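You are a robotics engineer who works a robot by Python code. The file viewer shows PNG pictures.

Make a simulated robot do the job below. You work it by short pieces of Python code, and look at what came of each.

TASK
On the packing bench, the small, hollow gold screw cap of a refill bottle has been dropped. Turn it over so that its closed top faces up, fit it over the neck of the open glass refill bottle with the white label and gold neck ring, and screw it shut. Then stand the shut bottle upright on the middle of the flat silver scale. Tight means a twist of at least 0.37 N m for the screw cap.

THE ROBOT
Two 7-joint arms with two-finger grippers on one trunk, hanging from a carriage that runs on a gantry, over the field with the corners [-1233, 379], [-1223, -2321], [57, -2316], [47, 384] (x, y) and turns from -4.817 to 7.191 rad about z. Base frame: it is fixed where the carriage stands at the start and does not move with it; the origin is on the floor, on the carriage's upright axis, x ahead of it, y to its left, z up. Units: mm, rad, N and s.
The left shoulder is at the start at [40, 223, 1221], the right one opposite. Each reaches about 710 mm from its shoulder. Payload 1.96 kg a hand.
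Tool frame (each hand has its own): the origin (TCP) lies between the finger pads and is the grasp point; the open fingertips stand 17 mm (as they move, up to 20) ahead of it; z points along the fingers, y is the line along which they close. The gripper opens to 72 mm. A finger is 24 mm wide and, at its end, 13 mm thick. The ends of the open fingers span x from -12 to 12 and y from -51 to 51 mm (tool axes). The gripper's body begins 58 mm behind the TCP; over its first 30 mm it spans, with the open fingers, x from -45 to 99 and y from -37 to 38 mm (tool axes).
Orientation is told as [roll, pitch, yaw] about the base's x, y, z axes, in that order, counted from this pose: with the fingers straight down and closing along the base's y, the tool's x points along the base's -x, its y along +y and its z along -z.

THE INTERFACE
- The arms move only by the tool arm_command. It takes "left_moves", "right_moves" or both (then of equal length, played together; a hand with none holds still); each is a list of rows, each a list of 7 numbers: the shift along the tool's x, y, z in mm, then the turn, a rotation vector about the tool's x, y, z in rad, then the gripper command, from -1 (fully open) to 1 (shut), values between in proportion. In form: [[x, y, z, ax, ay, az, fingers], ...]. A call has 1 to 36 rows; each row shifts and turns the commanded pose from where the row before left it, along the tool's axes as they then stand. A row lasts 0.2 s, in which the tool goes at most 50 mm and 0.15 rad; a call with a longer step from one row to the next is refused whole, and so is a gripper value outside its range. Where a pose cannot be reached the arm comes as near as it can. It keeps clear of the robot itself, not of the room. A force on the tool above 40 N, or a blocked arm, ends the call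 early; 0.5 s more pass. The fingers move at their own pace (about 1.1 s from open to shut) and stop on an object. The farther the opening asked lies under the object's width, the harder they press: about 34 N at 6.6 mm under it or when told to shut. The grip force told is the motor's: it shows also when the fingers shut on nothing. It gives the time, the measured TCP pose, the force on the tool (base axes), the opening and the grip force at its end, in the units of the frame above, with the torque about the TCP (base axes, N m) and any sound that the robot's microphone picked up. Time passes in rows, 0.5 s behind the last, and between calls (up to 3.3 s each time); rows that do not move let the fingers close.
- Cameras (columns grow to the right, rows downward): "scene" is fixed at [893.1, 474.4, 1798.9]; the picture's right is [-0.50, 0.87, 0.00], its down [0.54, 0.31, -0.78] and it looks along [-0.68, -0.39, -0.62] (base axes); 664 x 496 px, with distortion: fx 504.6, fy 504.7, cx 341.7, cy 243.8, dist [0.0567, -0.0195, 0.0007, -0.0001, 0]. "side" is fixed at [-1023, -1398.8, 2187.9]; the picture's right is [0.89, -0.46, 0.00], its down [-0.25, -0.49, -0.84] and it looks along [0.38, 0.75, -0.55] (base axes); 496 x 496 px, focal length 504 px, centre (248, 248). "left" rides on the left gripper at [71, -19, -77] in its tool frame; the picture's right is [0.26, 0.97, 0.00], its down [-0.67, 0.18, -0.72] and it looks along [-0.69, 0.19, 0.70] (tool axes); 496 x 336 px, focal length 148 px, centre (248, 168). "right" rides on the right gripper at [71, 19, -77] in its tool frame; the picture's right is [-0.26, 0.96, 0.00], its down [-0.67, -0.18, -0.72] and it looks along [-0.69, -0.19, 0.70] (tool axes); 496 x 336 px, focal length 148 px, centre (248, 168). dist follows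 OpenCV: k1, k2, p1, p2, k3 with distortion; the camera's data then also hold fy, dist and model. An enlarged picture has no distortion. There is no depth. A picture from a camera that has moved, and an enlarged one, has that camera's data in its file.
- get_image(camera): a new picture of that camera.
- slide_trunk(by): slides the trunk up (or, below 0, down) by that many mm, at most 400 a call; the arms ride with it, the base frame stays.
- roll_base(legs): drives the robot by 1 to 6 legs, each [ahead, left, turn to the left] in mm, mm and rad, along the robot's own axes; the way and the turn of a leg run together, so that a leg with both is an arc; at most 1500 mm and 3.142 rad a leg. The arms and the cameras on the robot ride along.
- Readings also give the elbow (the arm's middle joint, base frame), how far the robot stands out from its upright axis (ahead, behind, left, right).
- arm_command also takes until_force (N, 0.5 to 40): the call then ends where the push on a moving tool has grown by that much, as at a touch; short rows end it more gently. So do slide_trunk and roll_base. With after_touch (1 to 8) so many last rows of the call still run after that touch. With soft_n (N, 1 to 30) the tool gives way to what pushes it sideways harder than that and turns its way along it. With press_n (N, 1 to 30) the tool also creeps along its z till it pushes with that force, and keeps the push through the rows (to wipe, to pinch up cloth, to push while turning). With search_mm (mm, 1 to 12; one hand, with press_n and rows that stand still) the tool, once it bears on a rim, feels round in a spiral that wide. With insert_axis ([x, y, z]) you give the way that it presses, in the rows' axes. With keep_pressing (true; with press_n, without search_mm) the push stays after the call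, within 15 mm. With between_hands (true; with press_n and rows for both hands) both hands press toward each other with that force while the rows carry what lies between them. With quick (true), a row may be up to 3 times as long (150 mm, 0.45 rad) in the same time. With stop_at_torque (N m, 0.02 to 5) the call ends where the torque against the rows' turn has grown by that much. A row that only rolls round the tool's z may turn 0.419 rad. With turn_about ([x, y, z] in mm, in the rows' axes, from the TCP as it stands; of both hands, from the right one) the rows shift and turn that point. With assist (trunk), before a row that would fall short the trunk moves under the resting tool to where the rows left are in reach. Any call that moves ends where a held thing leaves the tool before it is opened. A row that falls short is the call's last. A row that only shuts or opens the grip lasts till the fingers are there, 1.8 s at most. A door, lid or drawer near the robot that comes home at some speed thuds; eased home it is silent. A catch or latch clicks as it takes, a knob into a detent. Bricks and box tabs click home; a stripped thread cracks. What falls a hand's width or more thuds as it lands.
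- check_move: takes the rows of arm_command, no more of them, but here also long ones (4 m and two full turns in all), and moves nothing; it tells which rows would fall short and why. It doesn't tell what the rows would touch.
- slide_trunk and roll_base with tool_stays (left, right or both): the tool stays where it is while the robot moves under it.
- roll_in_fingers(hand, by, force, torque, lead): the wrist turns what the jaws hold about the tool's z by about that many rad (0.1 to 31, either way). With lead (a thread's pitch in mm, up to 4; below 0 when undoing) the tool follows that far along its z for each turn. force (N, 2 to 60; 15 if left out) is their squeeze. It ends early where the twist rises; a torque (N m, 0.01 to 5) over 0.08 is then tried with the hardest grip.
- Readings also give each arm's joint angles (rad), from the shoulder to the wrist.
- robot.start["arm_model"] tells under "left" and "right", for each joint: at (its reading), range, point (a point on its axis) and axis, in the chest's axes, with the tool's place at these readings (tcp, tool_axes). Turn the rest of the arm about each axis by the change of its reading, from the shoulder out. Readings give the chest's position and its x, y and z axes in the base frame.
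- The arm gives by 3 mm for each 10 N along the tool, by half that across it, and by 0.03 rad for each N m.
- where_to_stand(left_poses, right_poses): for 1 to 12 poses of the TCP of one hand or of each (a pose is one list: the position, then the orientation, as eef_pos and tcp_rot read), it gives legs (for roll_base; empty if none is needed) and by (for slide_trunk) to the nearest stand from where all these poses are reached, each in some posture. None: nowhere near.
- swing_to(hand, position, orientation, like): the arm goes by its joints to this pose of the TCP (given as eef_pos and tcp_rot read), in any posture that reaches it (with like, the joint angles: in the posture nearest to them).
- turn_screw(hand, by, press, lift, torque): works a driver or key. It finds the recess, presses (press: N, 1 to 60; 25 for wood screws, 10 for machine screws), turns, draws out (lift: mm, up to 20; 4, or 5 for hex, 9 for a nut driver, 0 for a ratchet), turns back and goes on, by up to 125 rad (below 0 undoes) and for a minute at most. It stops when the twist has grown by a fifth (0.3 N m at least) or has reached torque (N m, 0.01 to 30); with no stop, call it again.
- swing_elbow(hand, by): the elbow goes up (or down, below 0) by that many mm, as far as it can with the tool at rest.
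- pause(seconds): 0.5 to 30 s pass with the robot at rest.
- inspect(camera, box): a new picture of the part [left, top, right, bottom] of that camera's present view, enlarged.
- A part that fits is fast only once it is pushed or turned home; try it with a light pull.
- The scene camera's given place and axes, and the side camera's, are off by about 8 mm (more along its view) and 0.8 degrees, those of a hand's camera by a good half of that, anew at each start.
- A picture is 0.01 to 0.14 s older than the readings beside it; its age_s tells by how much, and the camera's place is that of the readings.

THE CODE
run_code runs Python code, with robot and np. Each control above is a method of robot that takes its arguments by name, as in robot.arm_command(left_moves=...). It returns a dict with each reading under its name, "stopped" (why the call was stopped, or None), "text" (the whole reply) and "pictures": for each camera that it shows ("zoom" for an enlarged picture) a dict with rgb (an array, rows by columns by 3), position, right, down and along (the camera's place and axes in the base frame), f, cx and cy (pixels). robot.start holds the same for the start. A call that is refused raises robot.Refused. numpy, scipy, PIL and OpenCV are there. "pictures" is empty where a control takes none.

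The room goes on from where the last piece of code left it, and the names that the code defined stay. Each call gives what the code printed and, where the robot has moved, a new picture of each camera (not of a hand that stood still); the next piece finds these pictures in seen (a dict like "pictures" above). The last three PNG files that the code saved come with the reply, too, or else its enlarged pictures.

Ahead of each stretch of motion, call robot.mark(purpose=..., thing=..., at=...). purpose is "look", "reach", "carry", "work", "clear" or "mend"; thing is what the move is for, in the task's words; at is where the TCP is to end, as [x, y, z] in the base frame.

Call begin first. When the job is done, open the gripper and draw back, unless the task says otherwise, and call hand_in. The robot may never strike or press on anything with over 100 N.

Request:
begin()

```text
The code runs in /workdir/runs/start0.
clock: 0.0
left_eef_pos: [290.5, 321.7, 1194.8]
left_tcp_rot: [0.001, 0.0, 0.0]
left_wrist_force: [0.4, 0.1, -0.7]
left_torque: [0.02, 0.0, -0.03]
left_grip_width: 72.0
left_finger_force: 0.0
left_joint angles: [2.96, -0.304, -0.766, 2.114, -0.674, -1.0, -0.161]
left_elbow: [102.8, 164.4, 1465.9]
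right_eef_pos: [368.6, 12.3, 1219.3]
right_tcp_rot: [0.0, -0.001, -0.001]
right_wrist_force: [-0.3, -0.7, -0.1]
right_torque: [0.01, 0.0, 0.0]
right_grip_width: 71.9
right_finger_force: 0.1
right_joint angles: [2.7, -0.199, 0.799, 1.388, 0.614, -1.25, 0.213]
right_elbow: [164.4, -154.1, 1438.9]
trunk travel left (down, up): [-704.0, 136.0]
robot x, y, heading: [-2.8, 1.6, 0.001]
stands out: [413.0, 94.0, 374.0, 283.0]
chest position: [-0.9, 0.3, 1221.1]
chest axes: [[1.0, 0.0, 0.0], [0.0, 1.0, 0.0], [0.0, 0.0, 1.0]]
at 0 s; pictures: scene, right, left, side
```

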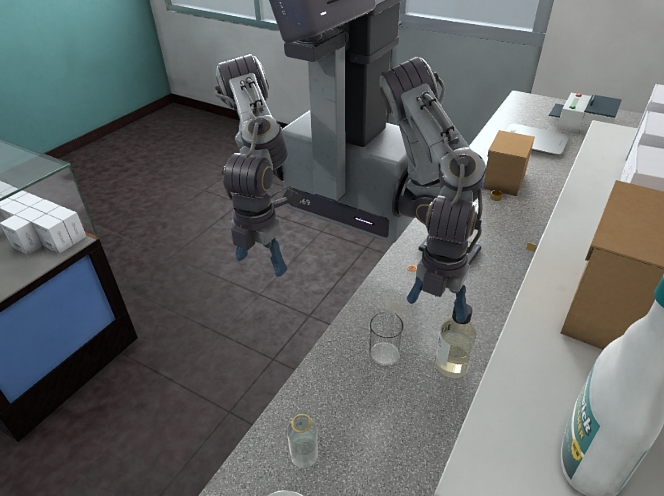

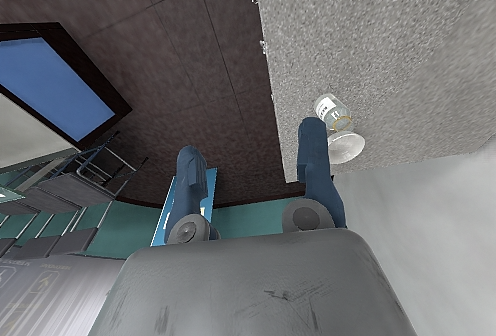

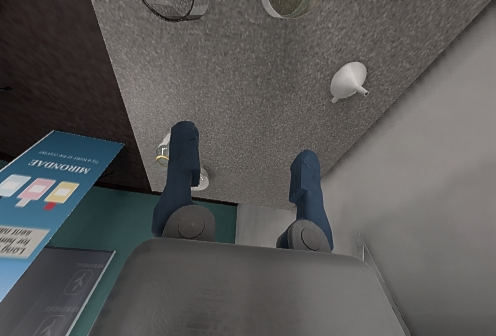

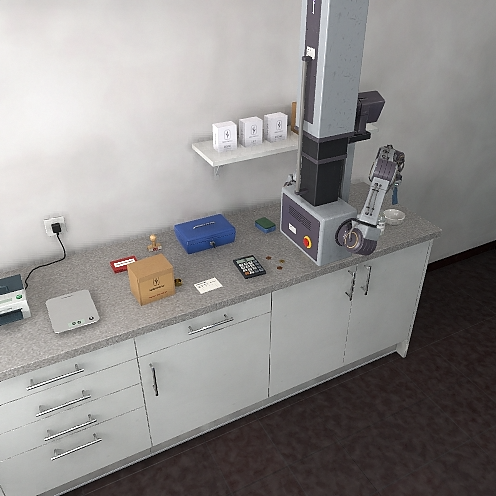

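```python
import json
print({k:v for k,v in robot.start.items() if k not in('pictures','text')})
for k,p in robot.start['pictures'].items():
    print(k,{a:b for a,b in p.items() if a!='rgb'})
r=robot.inspect(camera='scene',box=[460,110,590,220])
r=robot.inspect(camera='side',box=[120,240,220,320])
r=robot.inspect(camera='scene',box=[250,390,360,496])
```

```text
{'stopped': None, 'clock': 0.0, 'left_eef_pos': [290.5, 321.7, 1194.8], 'left_tcp_rot': [0.001, 0.0, 0.0], 'left_wrist_force': [0.4, 0.1, -0.7], 'left_torque': [0.02, 0.0, -0.03], 'left_grip_width': 72.0, 'left_finger_force': 0.0, 'left_joint angles': [2.96, -0.304, -0.766, 2.114, -0.674, -1.0, -0.161], 'left_elbow': [102.8, 164.4, 1465.9], 'right_eef_pos': [368.6, 12.3, 1219.3], 'right_tcp_rot': [0.0, -0.001, -0.001], 'right_wrist_force': [-0.3, -0.7, -0.1], 'right_torque': [0.01, 0.0, 0.0], 'right_grip_width': 71.9, 'right_finger_force': 0.1, 'right_joint angles': [2.7, -0.199, 0.799, 1.388, 0.614, -1.25, 0.213], 'right_elbow': [164.4, -154.1, 1438.9], 'trunk travel left (down, up)': [-704.0, 136.0], 'robot x, y, heading': [-2.8, 1.6, 0.001], 'stands out': [413.0, 94.0, 374.0, 283.0], 'chest position': [-0.9, 0.3, 1221.1], 'chest axes': [[1.0, 0.0, 0.0], [0.0, 1.0, 0.0], [0.0, 0.0, 1.0]], 'arm_model': {'left': {'at': [2.96008, -0.30334, -0.7662, 2.11342, -0.67405, -1.0006, -0.15987], 'range': [[-1.15192, 2.96706], [-0.40143, 2.56563], [-2.56563, 2.56563], [0.03491, 2.51327], [-1.46608, 1.46608], [-2.00713, 2.00713], [-3.00197, 3.00197]], 'point': [[40.0, 157.9, 0.0], [40.0, 222.7, 0.0], [53.5, 199.3, 73.4], [105.6, 163.2, 246.7], [232.6, 312.6, 184.0], [290.3, 322.0, 146.6], [290.3, 322.0, 91.6]], 'axis': [[0.0, -1.0, 0.0], [-0.9836, 0.0, 0.1806], [-0.1723, 0.2988, -0.9386], [-0.6431, 0.6876, 0.337], [0.5329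, 0.0859, 0.8418], [0.1592, -0.9872, -0.0001], [-0.0001, -0.0001, 1.0]], 'slides': [False, False, False, False, False, False, False], 'tcp': [290.3, 322.0, -26.4], 'tool_axes': [[-1.0, 0.0, -0.0001], [0.0, 1.0, 0.0001], [0.0001, 0.0001, -1.0]]}, 'right': {'at': [2.69968, -0.19932, 0.79866, 1.38736, 0.61418, -1.25, 0.21206], 'range': [[-1.15192, 2.96706], [-0.40143, 2.56563], [-2.56563, 2.56563], [0.03491, 2.51327], [-1.46608, 1.46608], [-2.00713, 2.00713], [-3.00197, 3.00197]], 'point': [[40.0, -157.9, 0.0], [40.0, -222.7, 0.0], [72.8, -207.2, 69.3], [165.1, -151.6, 219.1], [303.6, -1.5, 192.8], [368.0, 12.3, 170.9], [368.0, 12.3, 115.9]], 'axis': [[0.0, -1.0, 0.0], [0.9039, 0.0, -0.4277], [0.4192, 0.1981, 0.886], [-0.7066, 0.6839, 0.1815], [-0.3082, -0.0666, -0.949], [0.2104, -0.9776, 0.0003], [0.0, -0.0003, -1.0]], 'slides': [False, False, False, False, False, False, False], 'tcp': [368.0, 12.3, -2.1], 'tool_axes': [[-1.0, 0.0001, 0.0], [0.0001, 1.0, -0.0003], [0.0, -0.0003, -1.0]]}}}
scene {'position': array([ 893.1,  474.4, 1798.9]), 'right': array([-0.4982,  0.8671,  0.    ]), 'down': array([ 0.5403,  0.3104, -0.7821]), 'along': array([-0.6782, -0.3897, -0.6231]), 'f': 504.6, 'cx': 341.7, 'cy': 243.8, 'fy': 504.7, 'dist': array([ 0.0567, -0.0195,  0.0007, -0.0001,  0.    ]), 'model': 'radial', 'age_s': 0.032}
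right {'position': array([ 296.5,   31.6, 1295.7]), 'right': array([ 2.629e-01,  9.648e-01, -3.000e-04]), 'down': array([ 0.6739, -0.1834,  0.7158]), 'along': array([ 0.6905, -0.1884, -0.6984]), 'f': 148.3, 'cx': 248.0, 'cy': 168.0, 'age_s': 0.026}
left {'position': array([ 219.3,  302.2, 1272.1]), 'right': array([-2.619e-01,  9.651e-01, -7.000e-04]), 'down': array([0.6741, 0.1835, 0.7154]), 'along': array([ 0.6906,  0.1869, -0.6987]), 'f': 148.3, 'cx': 248.0, 'cy': 168.0, 'age_s': 0.047}
side {'position': array([-1023. , -1398.8,  2187.9]), 'right': array([ 0.8902, -0.4556,  0.    ]), 'down': array([-0.2491, -0.4867, -0.8373]), 'along': array([ 0.3815,  0.7453, -0.5468]), 'f': 504.1, 'cx': 248.0, 'cy': 248.0, 'age_s': 0.029}
at 0 s; pictures: 002_zoom.png, 003_zoom.png, 004_zoom.png
```

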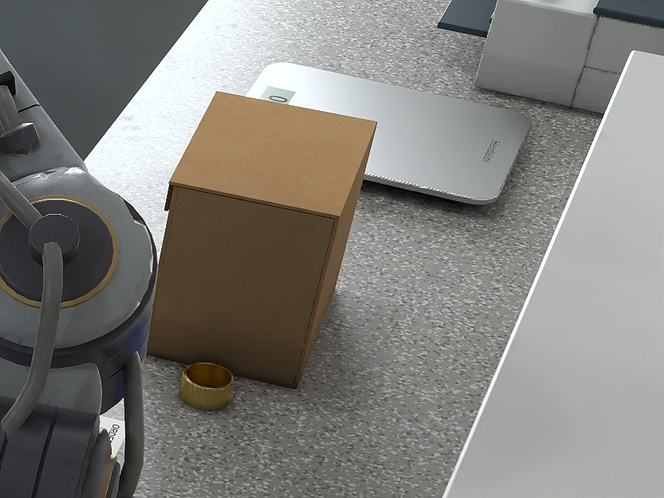

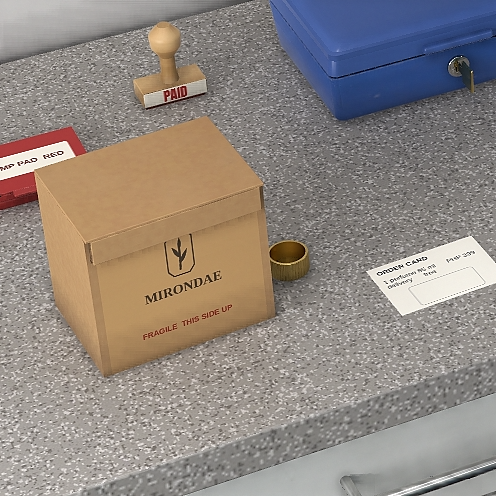

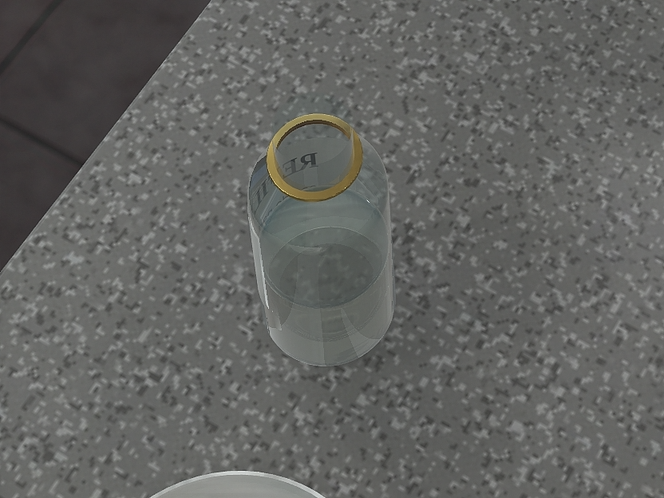

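```python
import cv2
from PIL import Image
from scipy.spatial.transform import Rotation as Rot
np.set_printoptions(precision=3,suppress=True,linewidth=150)
def ray(p,u,v):
    fx=p['f']; fy=p.get('fy',fx)
    if p.get('dist') is not None:
        K=np.array([[fx,0,p['cx']],[0,fy,p['cy']],[0,0,1]])
        x,y=cv2.undistortPoints(np.array([[[u,v]]],float),K,np.array(p['dist'],float))[0,0]
    else: x,y=(u-p['cx'])/fx,(v-p['cy'])/fy
    d=np.array(p['along'])+x*np.array(p['right'])+y*np.array(p['down'])
    return np.array(p['position'],float),d/np.linalg.norm(d)
def onz(p,u,v,z):
    o,d=ray(p,u,v); return o+d*(z-o[2])/d[2]
def tri(*rs):
    A=np.zeros((3,3));b=np.zeros(3)
    for o,d in rs:
        M=np.eye(3)-np.outer(d,d);A+=M;b+=M@o
    X=np.linalg.solve(A,b)
    return X,[float(np.linalg.norm(np.cross(X-o,d))) for o,d in rs]
def proj(p,X):
    X=np.atleast_2d(np.array(X,float))-np.array(p['position'])
    z=X@np.array(p['along']);x=X@np.array(p['right'])/z;y=X@np.array(p['down'])/z
    if p.get('dist') is not None:
        k1,k2,p1,p2,k3=p['dist'];r2=x*x+y*y;s=1+k1*r2+k2*r2**2+k3*r2**3
        x,y=x*s+2*p1*x*y+p2*(r2+2*x*x),y*s+p1*(r2+2*y*y)+2*p2*x*y
    return np.c_[p['f']*x+p['cx'],p.get('fy',p['f'])*y+p['cy']]
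def zoom(cam,box):
    r=robot.inspect(camera=cam,box=[int(b) for b in box]); return r['pictures']['zoom']
S0=robot.start['pictures']
zs=zoom('scene',[470,170,530,215]); zd=zoom('side',[158,263,198,303])
print({a:b for a,b in zs.items() if a!='rgb'},zs['rgb'].shape)
print({a:b for a,b in zd.items() if a!='rgb'},zd['rgb'].shape)
z3=zoom('side',[330,160,450,280])
```

```text
{'position': array([ 893.1,  474.4, 1798.9]), 'right': array([-0.498,  0.867,  0.   ]), 'down': array([ 0.54 ,  0.31 , -0.782]), 'along': array([-0.678, -0.39 , -0.623]), 'f': 5608.1, 'cx': -1416.4, 'cy': 816.4, 'age_s': 0.032} (498, 664, 3)
{'position': array([-1023. , -1398.8,  2187.9]), 'right': array([ 0.89 , -0.456,  0.   ]), 'down': array([-0.249, -0.487, -0.837]), 'along': array([ 0.382,  0.745, -0.547]), 'f': 6250.8, 'cx': 1116.0, 'cy': -186.0, 'age_s': 0.029} (496, 496, 3)
at 0 s; pictures: 005_zoom.png, 006_zoom.png, 007_zoom.png
```

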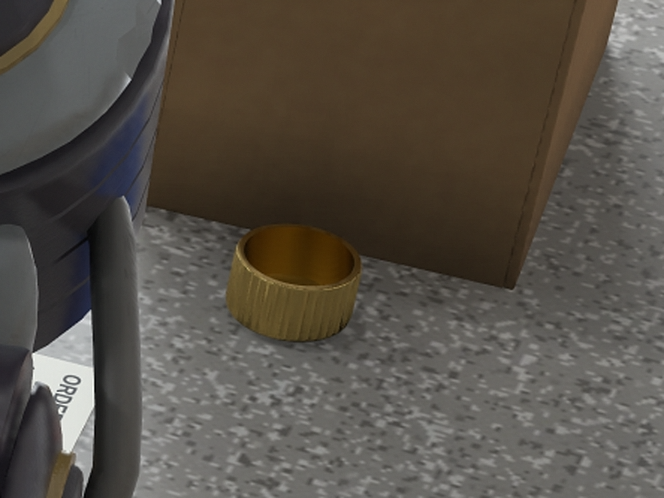

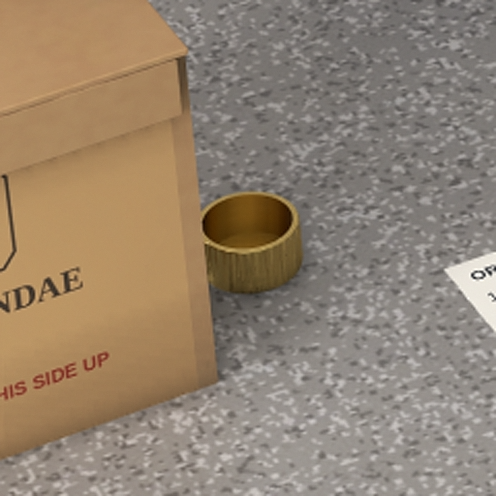

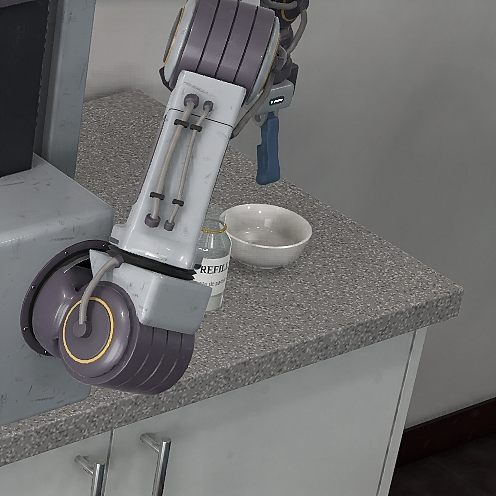

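```python
X,e=tri(ray(zs,298,257),ray(zd,250,221));print('cap rim',X,e)
print('diam',128/zs['f']*((X-zs['position'])@zs['along']),100/zd['f']*((X-zd['position'])@zd['along']))
za=zoom('scene',[460,100,590,210]); zb=zoom('side',[30,240,200,350]); zc=zoom('side',[365,200,405,240])
for z in (za,zb,zc):print(z['f'],z['cx'],z['cy'],z['rgb'].shape)
```

```text
cap rim [-516.82   226.314  929.857] [0.05981065114967578, 0.05981065114998491]
diam 36.390499379388395 33.470971219489726
2298.8 -494.4 650.6 (498, 664, 3)
1470.8 636.0 110.9 (496, 496, 3)
6250.8 -1450.8 595.2 (496, 496, 3)
at 0 s; pictures: 008_zoom.png, 009_zoom.png, 010_zoom.png
```

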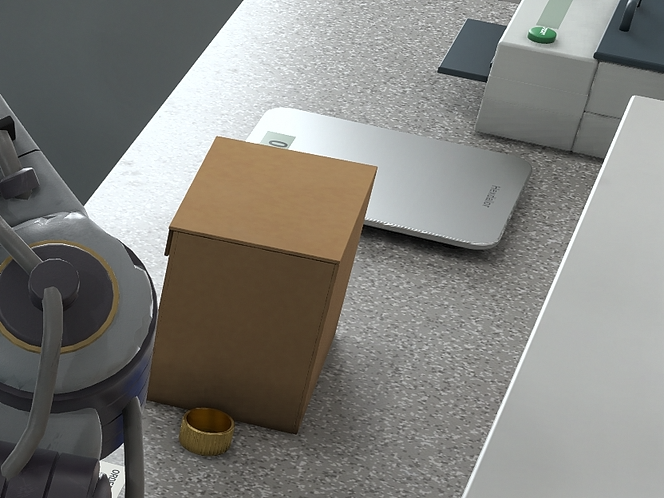

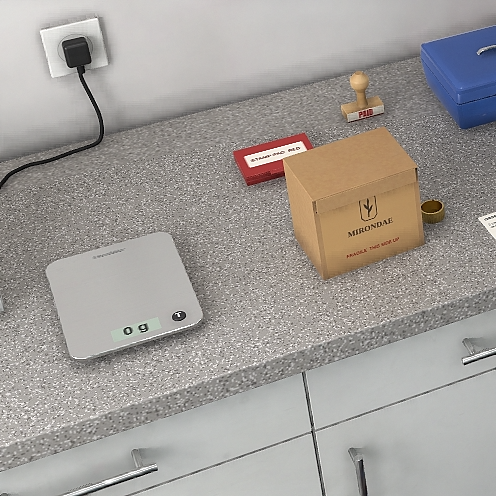

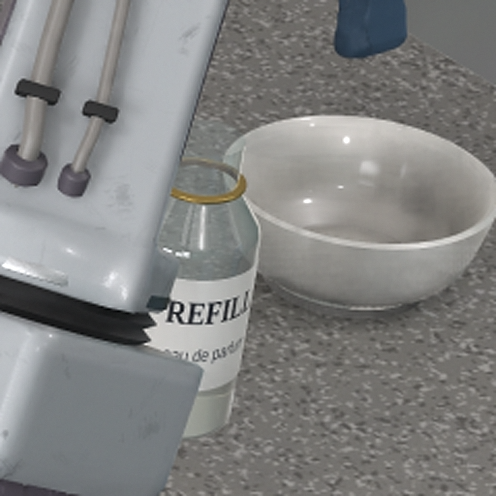

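```python
for a,b in [((217,137),(312,201)),((377,167),(283,160)),((338,261),(385,128)),((170,228),(417,167))]:
    print('box',*tri(ray(za,*a),ray(zb,*b)))
zbs=zoom('scene',[278,405,328,475])
print(zbs['f'],zbs['cx'],zbs['cy'],zbs['rgb'].shape)
zbr=zoom('right',[300,85,380,165])
print(zbr['f'],zbr['cx'],zbr['cy'],zbr['rgb'].shape)
zbl=zoom('left',[140,120,220,200])
```

```text
box [-699.243  155.351 1049.26 ] [0.6259435281524802, 0.6259435281522933]
box [-707.23   266.873 1048.541] [2.280495555272467, 2.280495555272847]
box [-558.923  277.436 1048.048] [1.3289390999825714, 1.3289390999827755]
box [-551.214  166.911 1047.579] [0.0757618931275725, 0.07576189312753082]
3670.4 611.5 -1164.1 (498, 664, 3)
622.9 -138.4 348.6 (336, 496, 3)
at 0 s; pictures: 011_zoom.png, 012_zoom.png, 013_zoom.png
```

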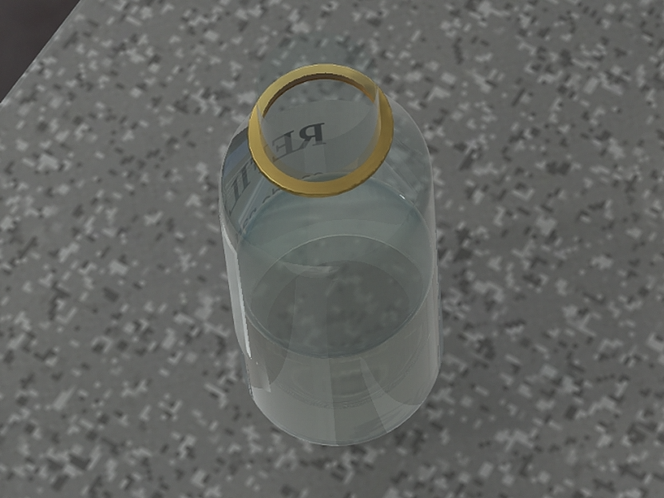

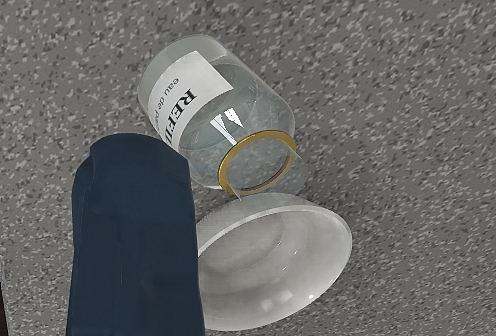

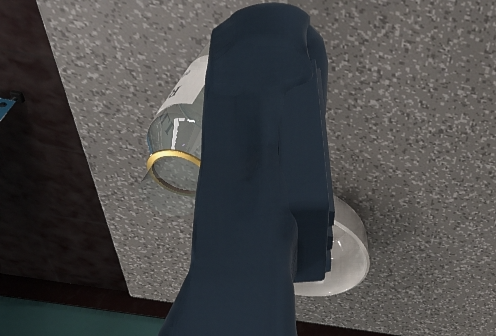

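```python
print(tri(ray(zbs,321,130),ray(zbr,257,162),ray(zc,205,181)))
print(tri(ray(zbs,321,130),ray(zc,205,181)))
print(tri(ray(zbs,321,130),ray(zbr,257,162)))
X=tri(ray(zbs,321,130),ray(zbr,257,162),ray(zc,205,181))[0]
d=(X-zbs['position'])@zbs['along'];print('ring od',146/zbs['f']*d,'body',215/zbs['f']*(d+25))
# bench height: box bottom corners
for p,uv,top in [(za,(297,432),(-558.9,277.4)),(zb,(424,244),(-551.2,166.9)),(zb,(324,279),(-699.2,155.4))]:
    print(tri(ray(p,*uv),(np.array([*top,0.]),np.array([0,0,1.]))))
for uv in [(44,263),(170,229),(206,322),(72,363)]: print('scale',onz(zb,*uv,925))
for uv in [(268,103),(537,158),(497,248)]: print('scale sc',onz(za,*uv,925))
sd=S0['side'];sc=S0['scene']
for n,uv in dict(edge1=(0,372),edge2=(300,272),edge3=(441,229),back1=(0,270),back2=(270,203),card=(207,285),calc=(249,268),coins=(275,262),bluefl=(189,253),bluefr=(235,241),stamp=(155,249),green=(265,228)).items(): print(n,onz(sd,*uv,912))
for n,uv in dict(edge1=(200,495),edge2=(400,235),glass=(385,352),bottle2=(452,365),bottle=(304,455),coin=(411,268)).items(): print(n,onz(sc,*uv,912))
z1=zoom('scene',[340,230,540,400]); z2=zoom('side',[160,90,340,300]); z3=zoom('left',[100,0,400,150])
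```

```text
(array([ 498.403,  174.538, 1013.013]), [5.845296923802555, 4.7669311933543295, 3.641225632893908])
(array([ 497.411,  171.323, 1011.142]), [3.88618977419045, 3.8861897741905493])
(array([ 499.984,  174.429, 1016.281]), [4.727765981293218, 4.727765981293156])
ring od 34.774667114886256 body 52.67368811352143
(array([-559.065,  278.629,  914.492]), [1.2395991843623422, 1.2395991843623064])
(array([-551.627,  167.029,  916.695]), [0.446310495621969, 0.4463104956218583])
(array([-698.848,  155.327,  918.095]), [0.3592505961707372, 0.35925059617054406])
scale [-1028.119   352.523   925.   ]
scale [-859.588  350.594  925.   ]
scale [-861.126  132.345  925.   ]
scale [-1027.678   131.691   925.   ]
scale sc [-1051.858   122.143   925.   ]
scale sc [-1059.005   345.526   925.   ]
scale sc [-882.437  348.367  925.   ]
edge1 [-1222.535    41.44    912.   ]
edge2 [-19.38   69.504 912.   ]
edge3 [788.948  60.277 912.   ]
back1 [-1170.243   675.126   912.   ]
back2 [173.249 679.328 912.   ]
card [-412.979  167.363  912.   ]
calc [-201.65   196.211  912.   ]
coins [-77.889 184.467 912.   ]
bluefl [-391.284  425.728  912.   ]
bluefr [-159.955  422.185  912.   ]
stamp [-518.71   528.299  912.   ]
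green [ 23.903 462.568 912.   ]
edge1 [649.529  53.542 912.   ]
edge2 [-191.233   45.113  912.   ]
glass [213.642 194.694 912.   ]
bottle2 [172.926 335.073 912.   ]
bottle [502.048 169.795 912.   ]
coin [-74.532 130.809 912.   ]
at 0 s; pictures: 014_zoom.png, 015_zoom.png, 016_zoom.png
```

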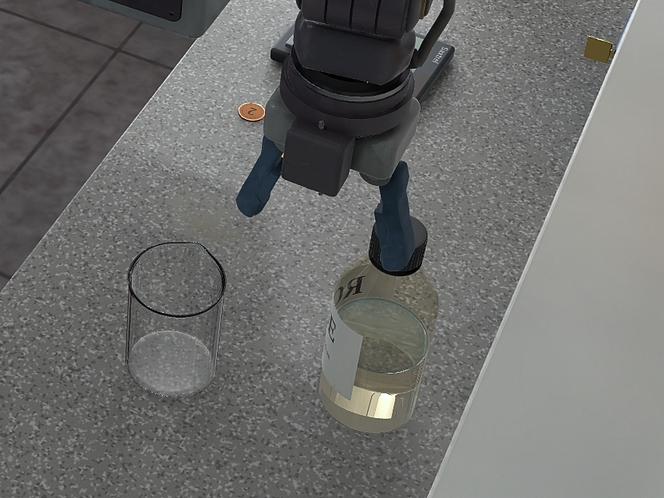

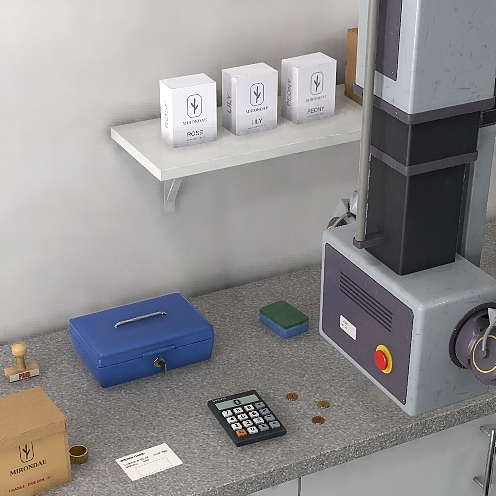

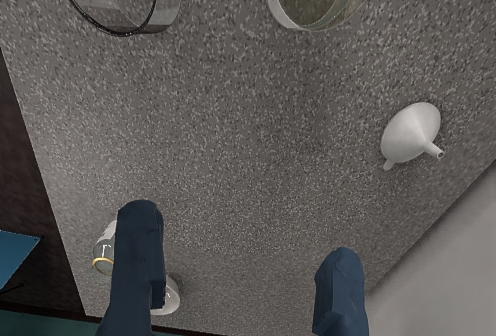

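```python
g1=zoom('scene',[215,180,315,285]); g2=zoom('scene',[390,220,500,330]); g3=zoom('side',[365,140,425,215])
```

```text
at 0 s; pictures: 017_zoom.png, 018_zoom.png, 019_zoom.png
```

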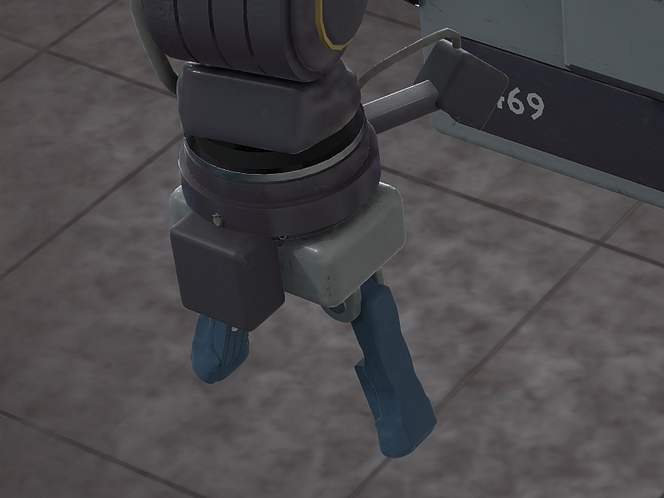

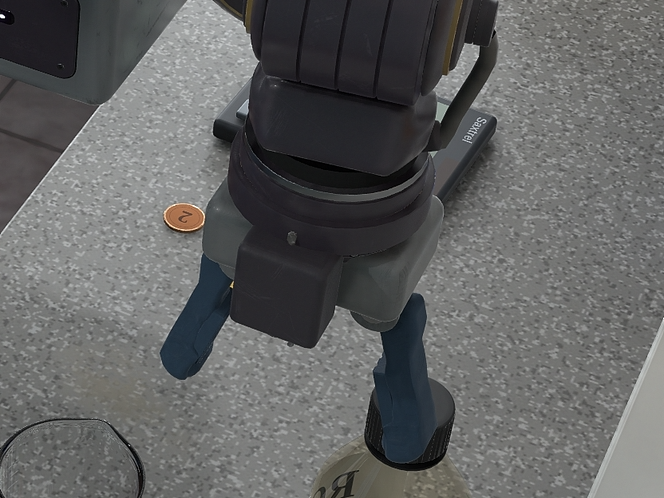

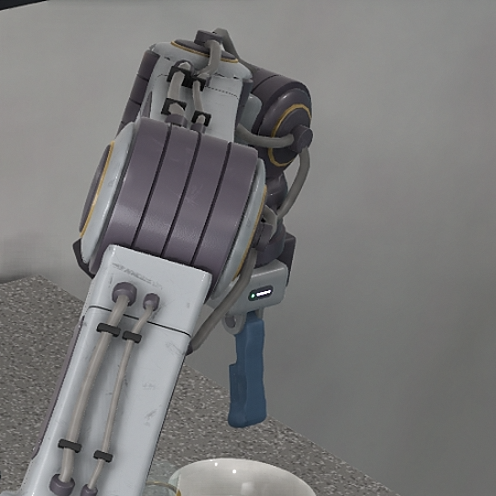

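```python
print('shelf corner',tri(ray(za,632,96),ray(z2,162,171)))
from scipy.optimize import least_squares
AM=robot.start['arm_model']
def fk(h,q,all=False):
    m=AM[h];R=np.eye(3);t=np.zeros(3);pts=[]
    for i in range(7):
        a=np.array(m['axis'][i]);a=a/np.linalg.norm(a);p=np.array(m['point'][i])
        pts.append(R@p+t)
        Ri=Rot.from_rotvec(a*(q[i]-m['at'][i])).as_matrix()
        t=t+R@(p-Ri@p);R=R@Ri
    P=R@np.array(m['tcp'])+t;T=R@np.array(m['tool_axes']).T
    return (P,T,pts) if all else (P,T)
def ik(h,P,T,q0,w=0.5):
    lo,hi=np.array(AM[h]['range']).T
    q0=np.clip(q0,lo+1e-3,hi-1e-3)
    def f(q):
        p,t=fk(h,q)
        m=np.minimum(q-lo,hi-q)
        return np.r_[p-P,300*Rot.from_matrix(t@T.T).as_rotvec(),w*(q-q0),3*np.maximum(0,0.3-m)]
    s=least_squares(f,q0,bounds=(lo,hi),max_nfev=60)
    return s.x,np.linalg.norm(s.fun[:6]),np.min(np.minimum(s.x-lo,hi-s.x))
R0=np.diag([-1.,1,-1])
def rpy2R(r): return Rot.from_euler('xyz',r).as_matrix()@R0
def R2rpy(R): return Rot.from_matrix(R@R0.T).as_euler('xyz')
def Rz(a): return Rot.from_euler('z',a).as_matrix()
def frame(z,x):
    z=np.array(z,float);z/=np.linalg.norm(z);x=np.array(x,float);x=x-z*(x@z);x/=np.linalg.norm(x)
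    return np.c_[x,np.cross(z,x),z]
def tochest(P,T,st): return Rz(-st[2])@(np.array(P)-np.array([st[0],st[1],st[3]])),Rz(-st[2])@T
psi=np.radians(4)
def pickR(th,up=True,psi=psi):
    return Rz(psi)@frame([-np.sin(th),0,-np.cos(th)],[-1,0,0] if up else [1,0,0])
qR0=np.array(AM['right']['at']);qL0=np.array(AM['left']['at'])
for st in [(-500,-150,1.57,1221),(-550,-130,1.57,1221),(-600,-100,1.3,1221),(-650,-50,1.1,1221),(-700,0,0.9,1221)]:
    for th,up in [(45,True),(25,False)]:
        P,T=tochest([-512,226,938],pickR(np.radians(th),up),st)
        q,e,m=ik('right',P,T,qR0)
        print(st,th,q,round(e,1),round(m,2),fk('right',q,True)[2][3])
```

```text
shelf corner (array([-250.075,  430.996, 1326.648]), [0.5259079880655245, 0.5259079880657991])
(-500, -150, 1.57, 1221) 45 [ 1.661  0.404  0.933  1.683  0.213 -0.282  1.306] 0.0 0.81 [ 288.899 -304.705    5.857]
(-500, -150, 1.57, 1221) 25 [ 2.055 -0.106  0.444  1.677 -0.087 -0.306 -1.321] 0.0 0.29 [ 279.955 -183.141   97.809]
(-550, -130, 1.57, 1221) 45 [ 1.742  0.557  0.808  1.839  0.152 -0.278  1.244] 0.0 0.67 [ 271.755 -343.433   20.579]
(-550, -130, 1.57, 1221) 25 [ 2.113  0.017  0.374  1.864 -0.11  -0.232 -1.436] 0.0 0.42 [ 276.742 -217.007  112.387]
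(-600, -100, 1.3, 1221) 45 [ 1.696  0.396  0.89   1.716  0.239 -0.448  1.122] 0.0 0.8 [ 289.024 -303.357   13.847]
(-600, -100, 1.3, 1221) 25 [ 2.092 -0.105  0.429  1.778 -0.125 -0.352 -1.557] 0.0 0.3 [ 276.366 -184.019  106.513]
(-650, -50, 1.1, 1221) 45 [ 1.718  0.349  0.869  1.731  0.27  -0.545  1.001] 0.0 0.75 [ 292.07  -291.976   19.27 ]
(-650, -50, 1.1, 1221) 25 [ 2.104 -0.11   0.464  1.834 -0.092 -0.386 -1.728] 0.0 0.29 [ 274.621 -181.845  109.516]
(-700, 0, 0.9, 1221) 45 [ 1.737  0.298  0.85   1.695  0.326 -0.68   0.848] 0.0 0.7 [ 294.779 -279.418   24.096]
(-700, 0, 0.9, 1221) 25 [ 2.11  -0.114  0.467  1.848 -0.072 -0.458 -1.912] 0.0 0.29 [ 273.725 -180.656  110.973]
at 0 s; pictures: none, as the robot has not moved
```

```python
print('spray',onz(sc,600,480,1327),'shelfbox',onz(sc,562,333,1327),'edge',onz(sc,437,495,1327))
print('bowl',onz(zc,365,182,960),onz(zc,228,175,960))
def sideR(az,tilt): return frame([np.cos(az)*np.cos(tilt),np.sin(az)*np.cos(tilt),-np.sin(tilt)],[0,0,1])
qpick=np.array([1.696,0.396,0.89,1.716,0.239,-0.448,1.122])
for st in [(40,0,0,1221),(40,50,0,1221),(40,0,0.2,1221),(40,-60,0.3,1221),(40,0,0.1,1150)]:
    print(st)
    for az in (50,70,90):
        P,T=tochest([498,174,966],sideR(np.radians(az),np.radians(6)),st)
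        q,e,m=ik('right',P,T,qpick)
        print('  R',az,q,round(e,1),round(m,2),fk('right',q,True)[2][3])
    for z in (1037,1090):
        P,T=tochest([498,174,z],R0,st)
        q,e,m=ik('left',P,T,qL0)
        print('  L',z,q,round(e,1),round(m,2),fk('left',q,True)[2][3])
```

```text
spray [ 565.69   564.087 1327.   ] shelfbox [ 396.798  498.473 1327.   ] edge [ 655.858  438.717 1327.   ]
bowl [617.43  213.056 960.   ] [572.423 242.498 960.   ]
(40, 0, 0, 1221)
  R 50 [ 1.04  -0.016  1.259  1.172 -0.498  0.323  1.209] 0.0 0.39 [ 260.037 -192.13  -139.136]
  R 70 [ 1.077  0.018  1.331  1.027 -0.3   -0.181  1.246] 0.0 0.42 [ 266.74  -200.375 -129.617]
  R 90 [ 1.085 -0.172  1.453  0.521 -0.033 -0.829  1.133] 0.0 0.23 [ 261.355 -150.949 -120.678]
  L 1037 [ 2.343 -0.154 -0.031  1.543 -0.184 -0.787  0.22 ] 0.0 0.25 [244.06  183.609 159.804]
  L 1090 [ 2.46  -0.152 -0.044  1.528 -0.24  -0.917  0.254] 0.0 0.25 [223.962 184.553 182.781]
(40, 50, 0, 1221)
  R 50 [ 1.063  0.169  1.241  1.363 -0.535  0.316  1.177] 0.0 0.57 [ 263.925 -240.713 -135.067]
  R 70 [ 1.107  0.2    1.297  1.21  -0.335 -0.183  1.245] 0.0 0.6 [ 269.845 -248.318 -123.388]
  R 90 [ 1.114  0.07   1.401  0.826 -0.106 -0.766  1.181] 0.0 0.47 [ 273.01  -213.74  -119.733]
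  L 1037 [ 2.328 -0.181  0.14   1.494 -0.03  -0.818  0.25 ] 0.0 0.22 [244.798 172.008 155.546]
  L 1090 [ 2.447 -0.179  0.126  1.481 -0.094 -0.946  0.288] 0.0 0.22 [225.053 172.944 178.846]
(40, 0, 0.2, 1221)
  R 50 [ 1.057  0.227  1.229  1.402 -0.641  0.475  1.154] 0.0 0.63 [ 261.701 -255.931 -135.847]
  R 70 [ 1.109  0.305  1.272  1.311 -0.428 -0.     1.253] 0.0 0.71 [ 266.088 -275.636 -121.621]
  R 90 [ 1.116  0.245  1.375  1.026 -0.223 -0.554  1.24 ] 0.0 0.65 [ 270.662 -259.523 -118.949]
  L 1037 [ 2.208 -0.244  0.207  1.246  0.041 -0.94   0.085] 0.0 0.16 [258.366 154.161 127.77 ]
  L 1090 [ 2.319 -0.241  0.186  1.233 -0.05  -1.06   0.147] 0.0 0.16 [243.127 155.426 151.393]
(40, -60, 0.3, 1221)
  R 50 [ 1.057  0.125  1.238  1.259 -0.638  0.548  1.204] 0.0 0.53 [ 263.642 -229.097 -136.576]
  R 70 [ 1.095  0.225  1.297  1.208 -0.435  0.075  1.275] 0.0 0.63 [ 267.679 -254.68  -125.895]
  R 90 [ 1.1    0.179  1.405  0.934 -0.232 -0.486  1.255] 0.0 0.58 [ 270.781 -242.063 -122.781]
  L 1037 [ 2.124 -0.254  0.101  1.086 -0.087 -1.017  0.044] 0.0 0.15 [268.589 154.502 108.639]
  L 1090 [ 2.224 -0.245  0.086  1.065 -0.187 -1.132  0.117] 0.0 0.16 [257.159 157.219 131.378]
(40, 0, 0.1, 1150)
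  R 50 [ 1.253  0.179  1.26   1.529 -0.449  0.573  1.285] 0.0 0.58 [ 285.477 -243.222  -89.608]
  R 70 [ 1.287  0.249  1.3    1.414 -0.286  0.06   1.356] 0.0 0.65 [ 286.743 -261.06   -79.727]
  R 90 [ 1.282  0.184  1.378  1.115 -0.138 -0.51   1.339] 0.0 0.59 [ 288.885 -243.625  -79.55 ]
  L 1037 [ 2.427 -0.182  0.077  1.375 -0.168 -1.031  0.223] 0.0 0.22 [228.648 173.309 175.153]
  L 1090 [ 2.501 -0.171  0.056  1.297 -0.273 -1.178  0.301] 0.0 0.23 [215.684 176.78  189.03 ]
at 0 s; pictures: none, as the robot has not moved
```

```python
from scipy.optimize import minimize
qRb=np.array([1.107,0.2,1.297,1.21,-0.335,-0.183,1.245]);qLb=np.array([2.447,-0.179,0.126,1.481,-0.094,-0.946,0.288])
def hand_search(th,up,sgn,seed):
    rng=np.random.default_rng(seed)
    cA=np.array([np.sin(th)*(1 if up else -1),0,-np.cos(th)])
    RAB=frame(cA,[0,sgn,0])
    loR,hiR=np.array(AM['right']['range']).T
    qp=qpick if up else np.array([2.092,-0.105,0.429,1.778,-0.125,-0.352,-1.557])
    W=np.array([1,1,1,1,1,1,0.3])
    def f(x):
        a,b=x[:7],x[7:]
        pa,Ta=fk('right',a);pb,Tb=fk('left',b)
        out=[pb-(pa-Ta@cA*50),300*Rot.from_matrix(Tb@(Ta@RAB).T).as_rotvec(),W*(a-qp),0.7*W*(a-qRb),W*(b-qL0),W*(b-qLb)]
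        for q in (a,b): out.append(12*np.maximum(0,0.45-np.minimum(q-loR,hiR-q)))
        out.append([0.05*max(0,-60-pa[2]),0.05*max(0,280-pa[0])])
        return np.concatenate(out)
    x0=np.clip(np.r_[qp,qLb]+rng.normal(0,0.5,14)*(seed>0),np.r_[loR,loR]+.01,np.r_[hiR,hiR]-.01)
    s=least_squares(f,x0,bounds=(np.r_[loR,loR],np.r_[hiR,hiR]),max_nfev=80)
    return s
for th,up in [(45,True),(25,False)]:
  for sgn in (1,-1):
    s=min((hand_search(np.radians(th),up,sgn,k) for k in range(2)),key=lambda s:s.cost)
    a,b=s.x[:7],s.x[7:];pa,Ta,ea=fk('right',a,True);pb,Tb,eb=fk('left',b,True)
    print(th,sgn,round(s.cost,2),'\n R',a,pa,'z',Ta[:,2],'x',Ta[:,0],ea[3],'\n L',b,'z',Tb[:,2],'x',Tb[:,0],eb[3])
```

```text
45 1 2.12 
 R [ 1.598  0.488  1.255  1.539 -0.316 -0.505 -1.565] [441.422  66.393 -61.502] z [ 0.012  1.    -0.004] x [ 0.031 -0.004 -1.   ] [ 282.783 -321.503   -2.082] 
 L [ 2.529  0.286  0.129  1.543 -0.79  -0.862  0.567] z [ 0.013 -0.71  -0.704] x [-0.999  0.012 -0.031] [206.903 292.908 189.527]
45 -1 3.42 
 R [ 1.131  0.478  1.554  1.773 -0.839 -0.737  0.947] [328.016  31.634  20.775] z [-0.227  0.667  0.709] x [-0.475 -0.712  0.517] [ 260.797 -317.942 -104.343] 
 L [ 2.524  0.678  0.261  1.954 -1.02  -0.753 -0.021] z [-0.176 -0.975 -0.135] x [-0.85   0.22  -0.479] [182.121 380.624 153.519]
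25 1 18.28 
 R [ 2.261 -0.188  1.057  2.247  1.074  1.621 -2.635] [341.568  88.8   -24.919] z [0.687 0.689 0.23 ] x [-0.09  -0.234  0.968] [ 242.66  -150.117  149.568] 
 L [ 2.337  0.446  0.796  1.359  0.412 -1.688  2.571] z [-0.585 -0.525 -0.618] x [ 0.721 -0.686 -0.099] [229.077 317.278 154.957]
25 -1 2.82 
 R [ 1.576  0.578  1.278  1.494 -0.481 -0.572  1.063] [467.369  20.1   -25.461] z [0.067 0.987 0.147] x [-0.6   -0.078  0.796] [ 272.874 -342.841   -6.776] 
 L [ 2.523  0.273  0.12   1.629 -0.91  -0.479  0.023] z [ 0.193 -0.862 -0.469] x [-0.797  0.141 -0.587] [208.627 289.707 189.16 ]
at 0 s; pictures: none, as the robot has not moved
```

```python
import time, pickle
def mosaic(cam,n=3):
    p=robot.get_image(camera=cam)['pictures'][cam]
    H,W=p['rgb'].shape[:2];f=p['f']*n;cx=p['cx']*n;cy=p['cy']*n
    out=np.zeros((H*n,W*n,3),np.uint8)
    for i in range(n):
        for j in range(n):
            b=[max(0,j*W//n-3),max(0,i*H//n-2),min(W,(j+1)*W//n+3),min(H,(i+1)*H//n+2)]
            z=zoom(cam,b);s=f/z['f']
            M=np.array([[s,0,cx-.5-s*(z['cx']-.5)],[0,s,cy-.5-s*(z['cy']-.5)]])
            w=cv2.warpAffine(np.ascontiguousarray(z['rgb']),M,(W*n,H*n),flags=cv2.INTER_CUBIC,borderMode=cv2.BORDER_REPLICATE)
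            m=cv2.warpAffine(np.ones(z['rgb'].shape[:2],np.float32),M,(W*n,H*n))>0.99
            out[m]=w[m]
    return dict(rgb=out,f=f,cx=cx-.5,cy=cy-.5,cam=cam,**{k:np.array(p[k]) for k in('position','right','down','along')})
t=time.time()
M={}
for c in ('left','right','scene','side'): M[c+'0']=mosaic(c,3); M[c+'0']['st']={k:v for k,v in robot.start.items() if k!='pictures'}
print(time.time()-t)
def leg(a,b):
    d=Rz(-a[2])[:2,:2]@(np.array(b[:2])-np.array(a[:2]));th=b[2]-a[2]
    k=1 if abs(th)<1e-6 else (th/2)/np.sin(th/2)
    v=k*Rz(-th/2)[:2,:2]@d;return [float(v[0]),float(v[1]),float(th)]
def sim(a,legs,N=30):
    a=np.array(a,float);o=[a.copy()]
    for l in legs:
        for i in range(N):
            a[:2]+=Rz(a[2]+l[2]/N/2)[:2,:2]@np.array(l[:2])/N;a[2]+=l[2]/N;o.append(a.copy())
    return np.array(o)
a=robot.start['robot x, y, heading'];mid=(-290,-130,0.35);end=(-600,-100,1.2)
mid=(-250,-110,0.25)
legs=[leg(a,mid),leg(mid,end)];print(legs)
for s in sim(a,legs)[::6]: print(s,(Rz(s[2])[:2,:2]@[290,322]+s[:2]),(Rz(s[2])[:2,:2]@[369,12]+s[:2]))
Image.fromarray(M['left0']['rgb']).save('l0.png');Image.fromarray(M['right0']['rgb']).save('r0.png')
```

```text
42.62742590904236
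[[-259.89577410552465, -79.98653824230418, 0.249], [-265.20432799249056, 248.834621928453, 0.95]]
[-2.8    1.6    0.001] [286.878 323.89 ] [366.188  13.969]
[-54.342 -15.736   0.051] [218.933 320.574] [313.572  14.985]
[-104.958  -35.617    0.101] [151.238 313.88 ] [260.972  13.381]
[-154.521  -57.992    0.15 ] [ 83.959 303.824] [208.516   9.161]
[-202.908  -82.807    0.2  ] [ 17.265 290.432] [156.335   2.334]
[-250.001 -110.       0.25 ] [-48.68  273.737] [104.559  -7.081]
[-316.65   -81.146    0.44 ] [-191.424  333.706] [12.092 86.882]
[-387.548  -65.399    0.63 ] [-342.925  365.638] [-96.456 161.692]
[-460.145  -63.325    0.82 ] [-497.73   368.383] [-217.18   214.655]
[-531.828  -74.998    1.01 ] [-650.268  341.842] [-345.733  243.865]
[-600.015 -100.       1.2  ] [-795.048  286.971] [-477.49   248.271]
at 0 s; pictures: l0.png, r0.png
```

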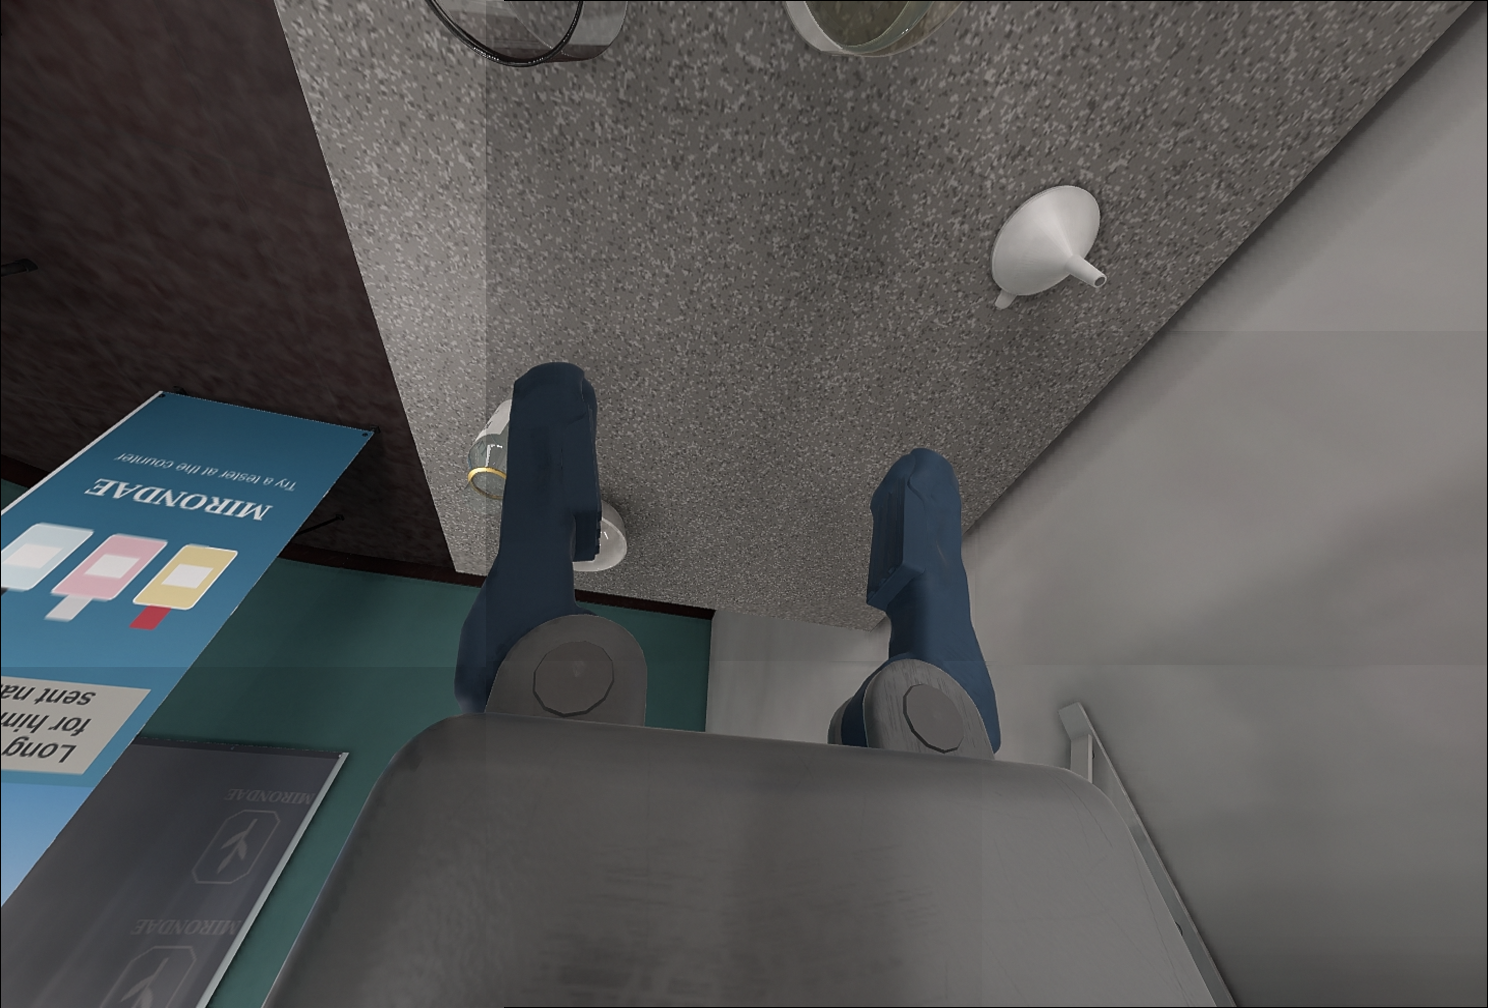

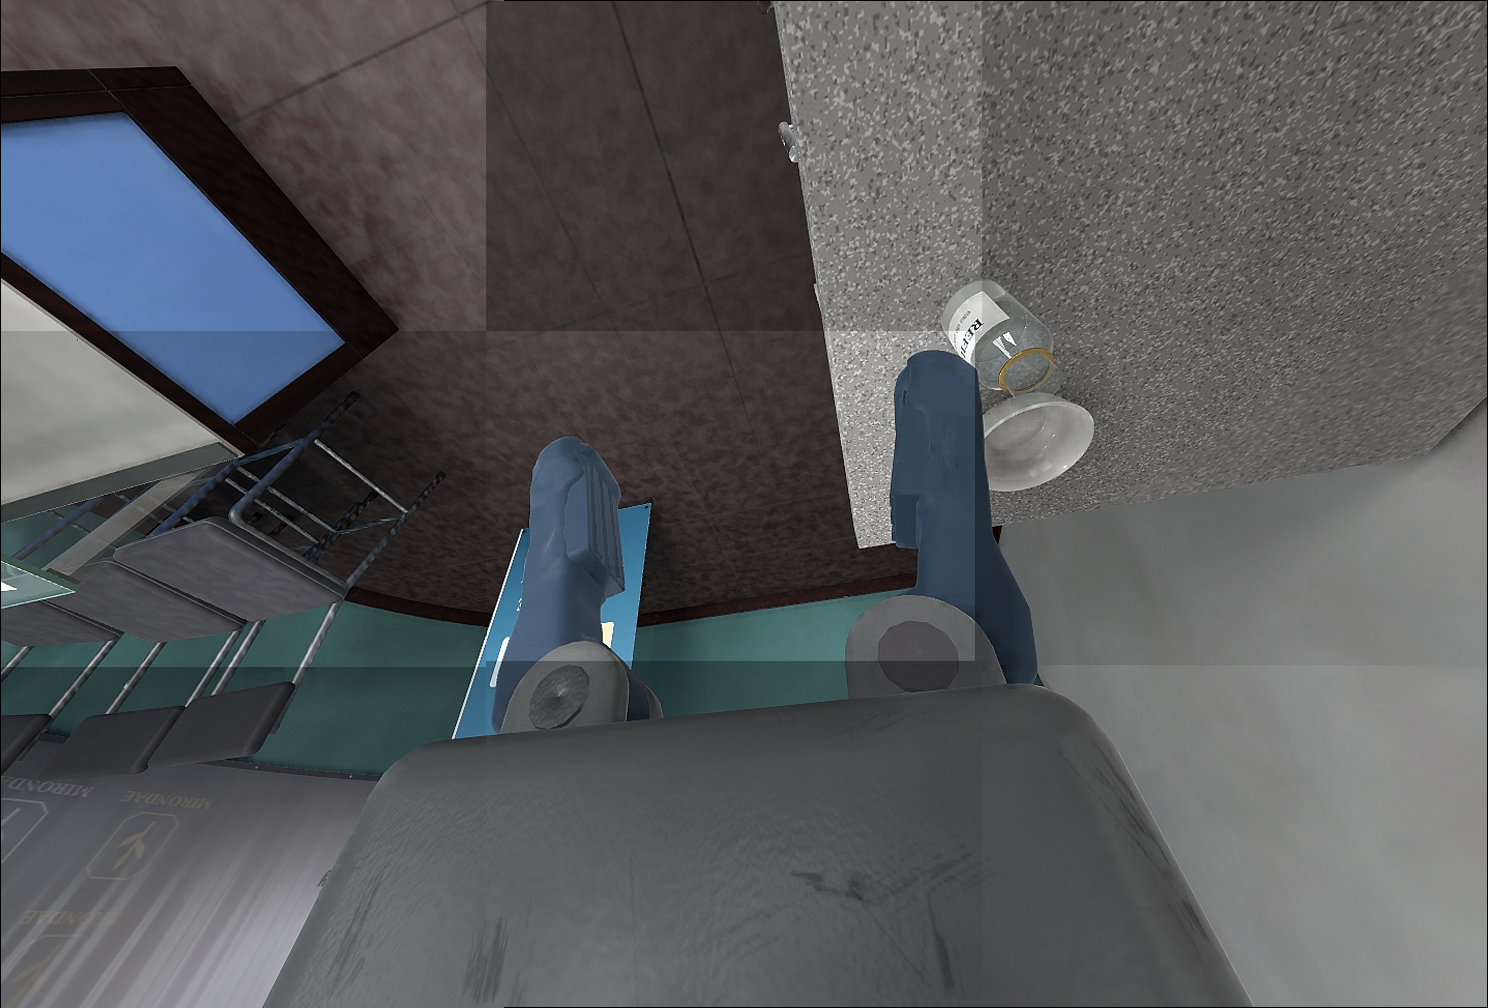

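```python
mid=(-310,-140,0.3);end=(-620,-115,1.2)
legs=[leg(a,mid),leg(mid,end)]
print(max((Rz(s[2])[:2,:2]@[290,322]+s[:2])[1] for s in sim(a,legs) if (Rz(s[2])[:2,:2]@[290,322]+s[:2])[0]>-320))
def show(r):
    global last; last=r; print(r['text'])
robot.mark(purpose='reach',thing='gold screw cap',at=[-508,227,938])
show(robot.roll_base(legs=legs))
```

```text
323.8898389516802
clock: 4.6
left_eef_pos: [-814.1, 274.1, 1194.2]
left_tcp_rot: [0.0, 0.0, 1.194]
left_wrist_force: [-0.3, 0.1, 1.6]
left_torque: [-0.01, -0.03, 0.0]
left_grip_width: 72.0
left_finger_force: 0.1
left_joint angles: [2.96, -0.304, -0.766, 2.114, -0.674, -1.0, -0.161]
left_elbow: [-732.6, 43.2, 1467.1]
right_eef_pos: [-497.9, 231.6, 1218.9]
right_tcp_rot: [-0.002, 0.001, 1.196]
right_wrist_force: [-0.3, -0.5, -0.8]
right_torque: [0.01, 0.0, 0.0]
right_grip_width: 71.9
right_finger_force: 0.0
right_joint angles: [2.7, -0.199, 0.798, 1.388, 0.614, -1.25, 0.211]
right_elbow: [-417.3, -17.6, 1441.3]
trunk travel left (down, up): [-704.0, 136.0]
robot x, y, heading: [-618.6, -112.4, 1.197]
stands out: [413.0, 94.0, 374.0, 283.0]
chest position: [-621.9, -113.8, 1221.6]
chest axes: [[0.3666, 0.9304, 0.0001], [-0.9304, 0.3666, 0.0], [0.0, 0.0, 1.0]]
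at 5 s; pictures: scene, right, left, side
```

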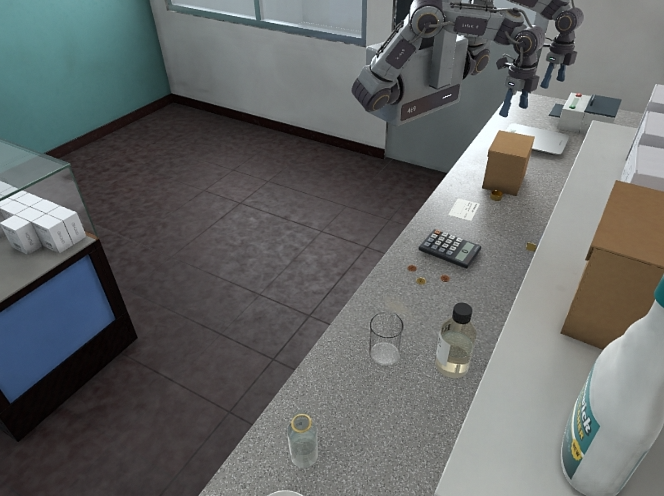

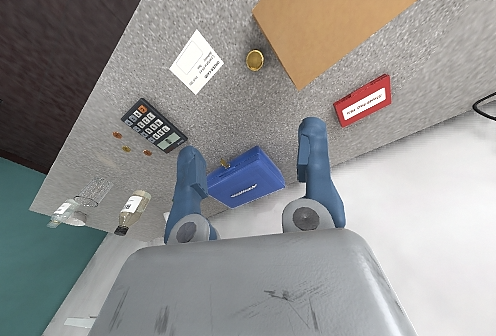

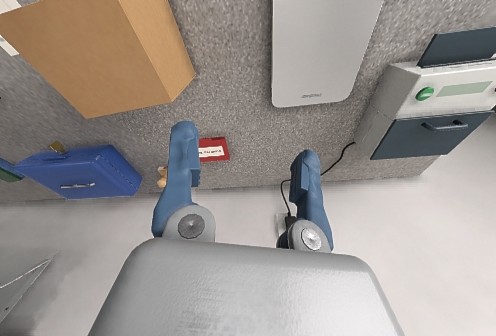

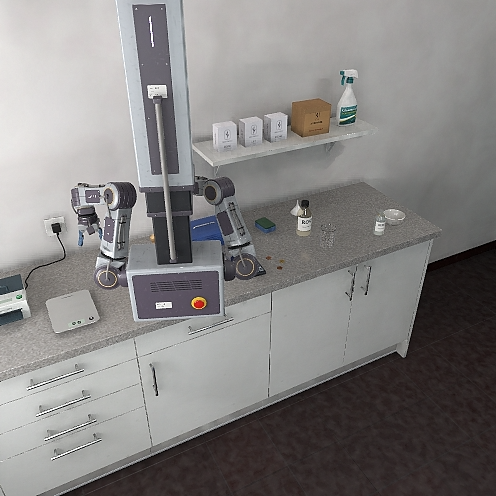

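```python
def snap(c,tag,n=3):
    m=mosaic(c,n);m['st']={k:v for k,v in last.items() if k!='pictures'};M[c+tag]=m;return m
for c in ('left','right','side','scene'): snap(c,'1')
zbd=zoom('side',[364,208,396,240]);zbs2=zoom('scene',[272,400,334,472])
Image.fromarray(M['left1']['rgb']).save('l.png');Image.fromarray(M['right1']['rgb']).save('r.png');Image.fromarray(zbd['rgb']).resize((992,992),Image.BICUBIC).save('b.png')
```

```text
at 5 s; pictures: l.png, r.png, b.png
```

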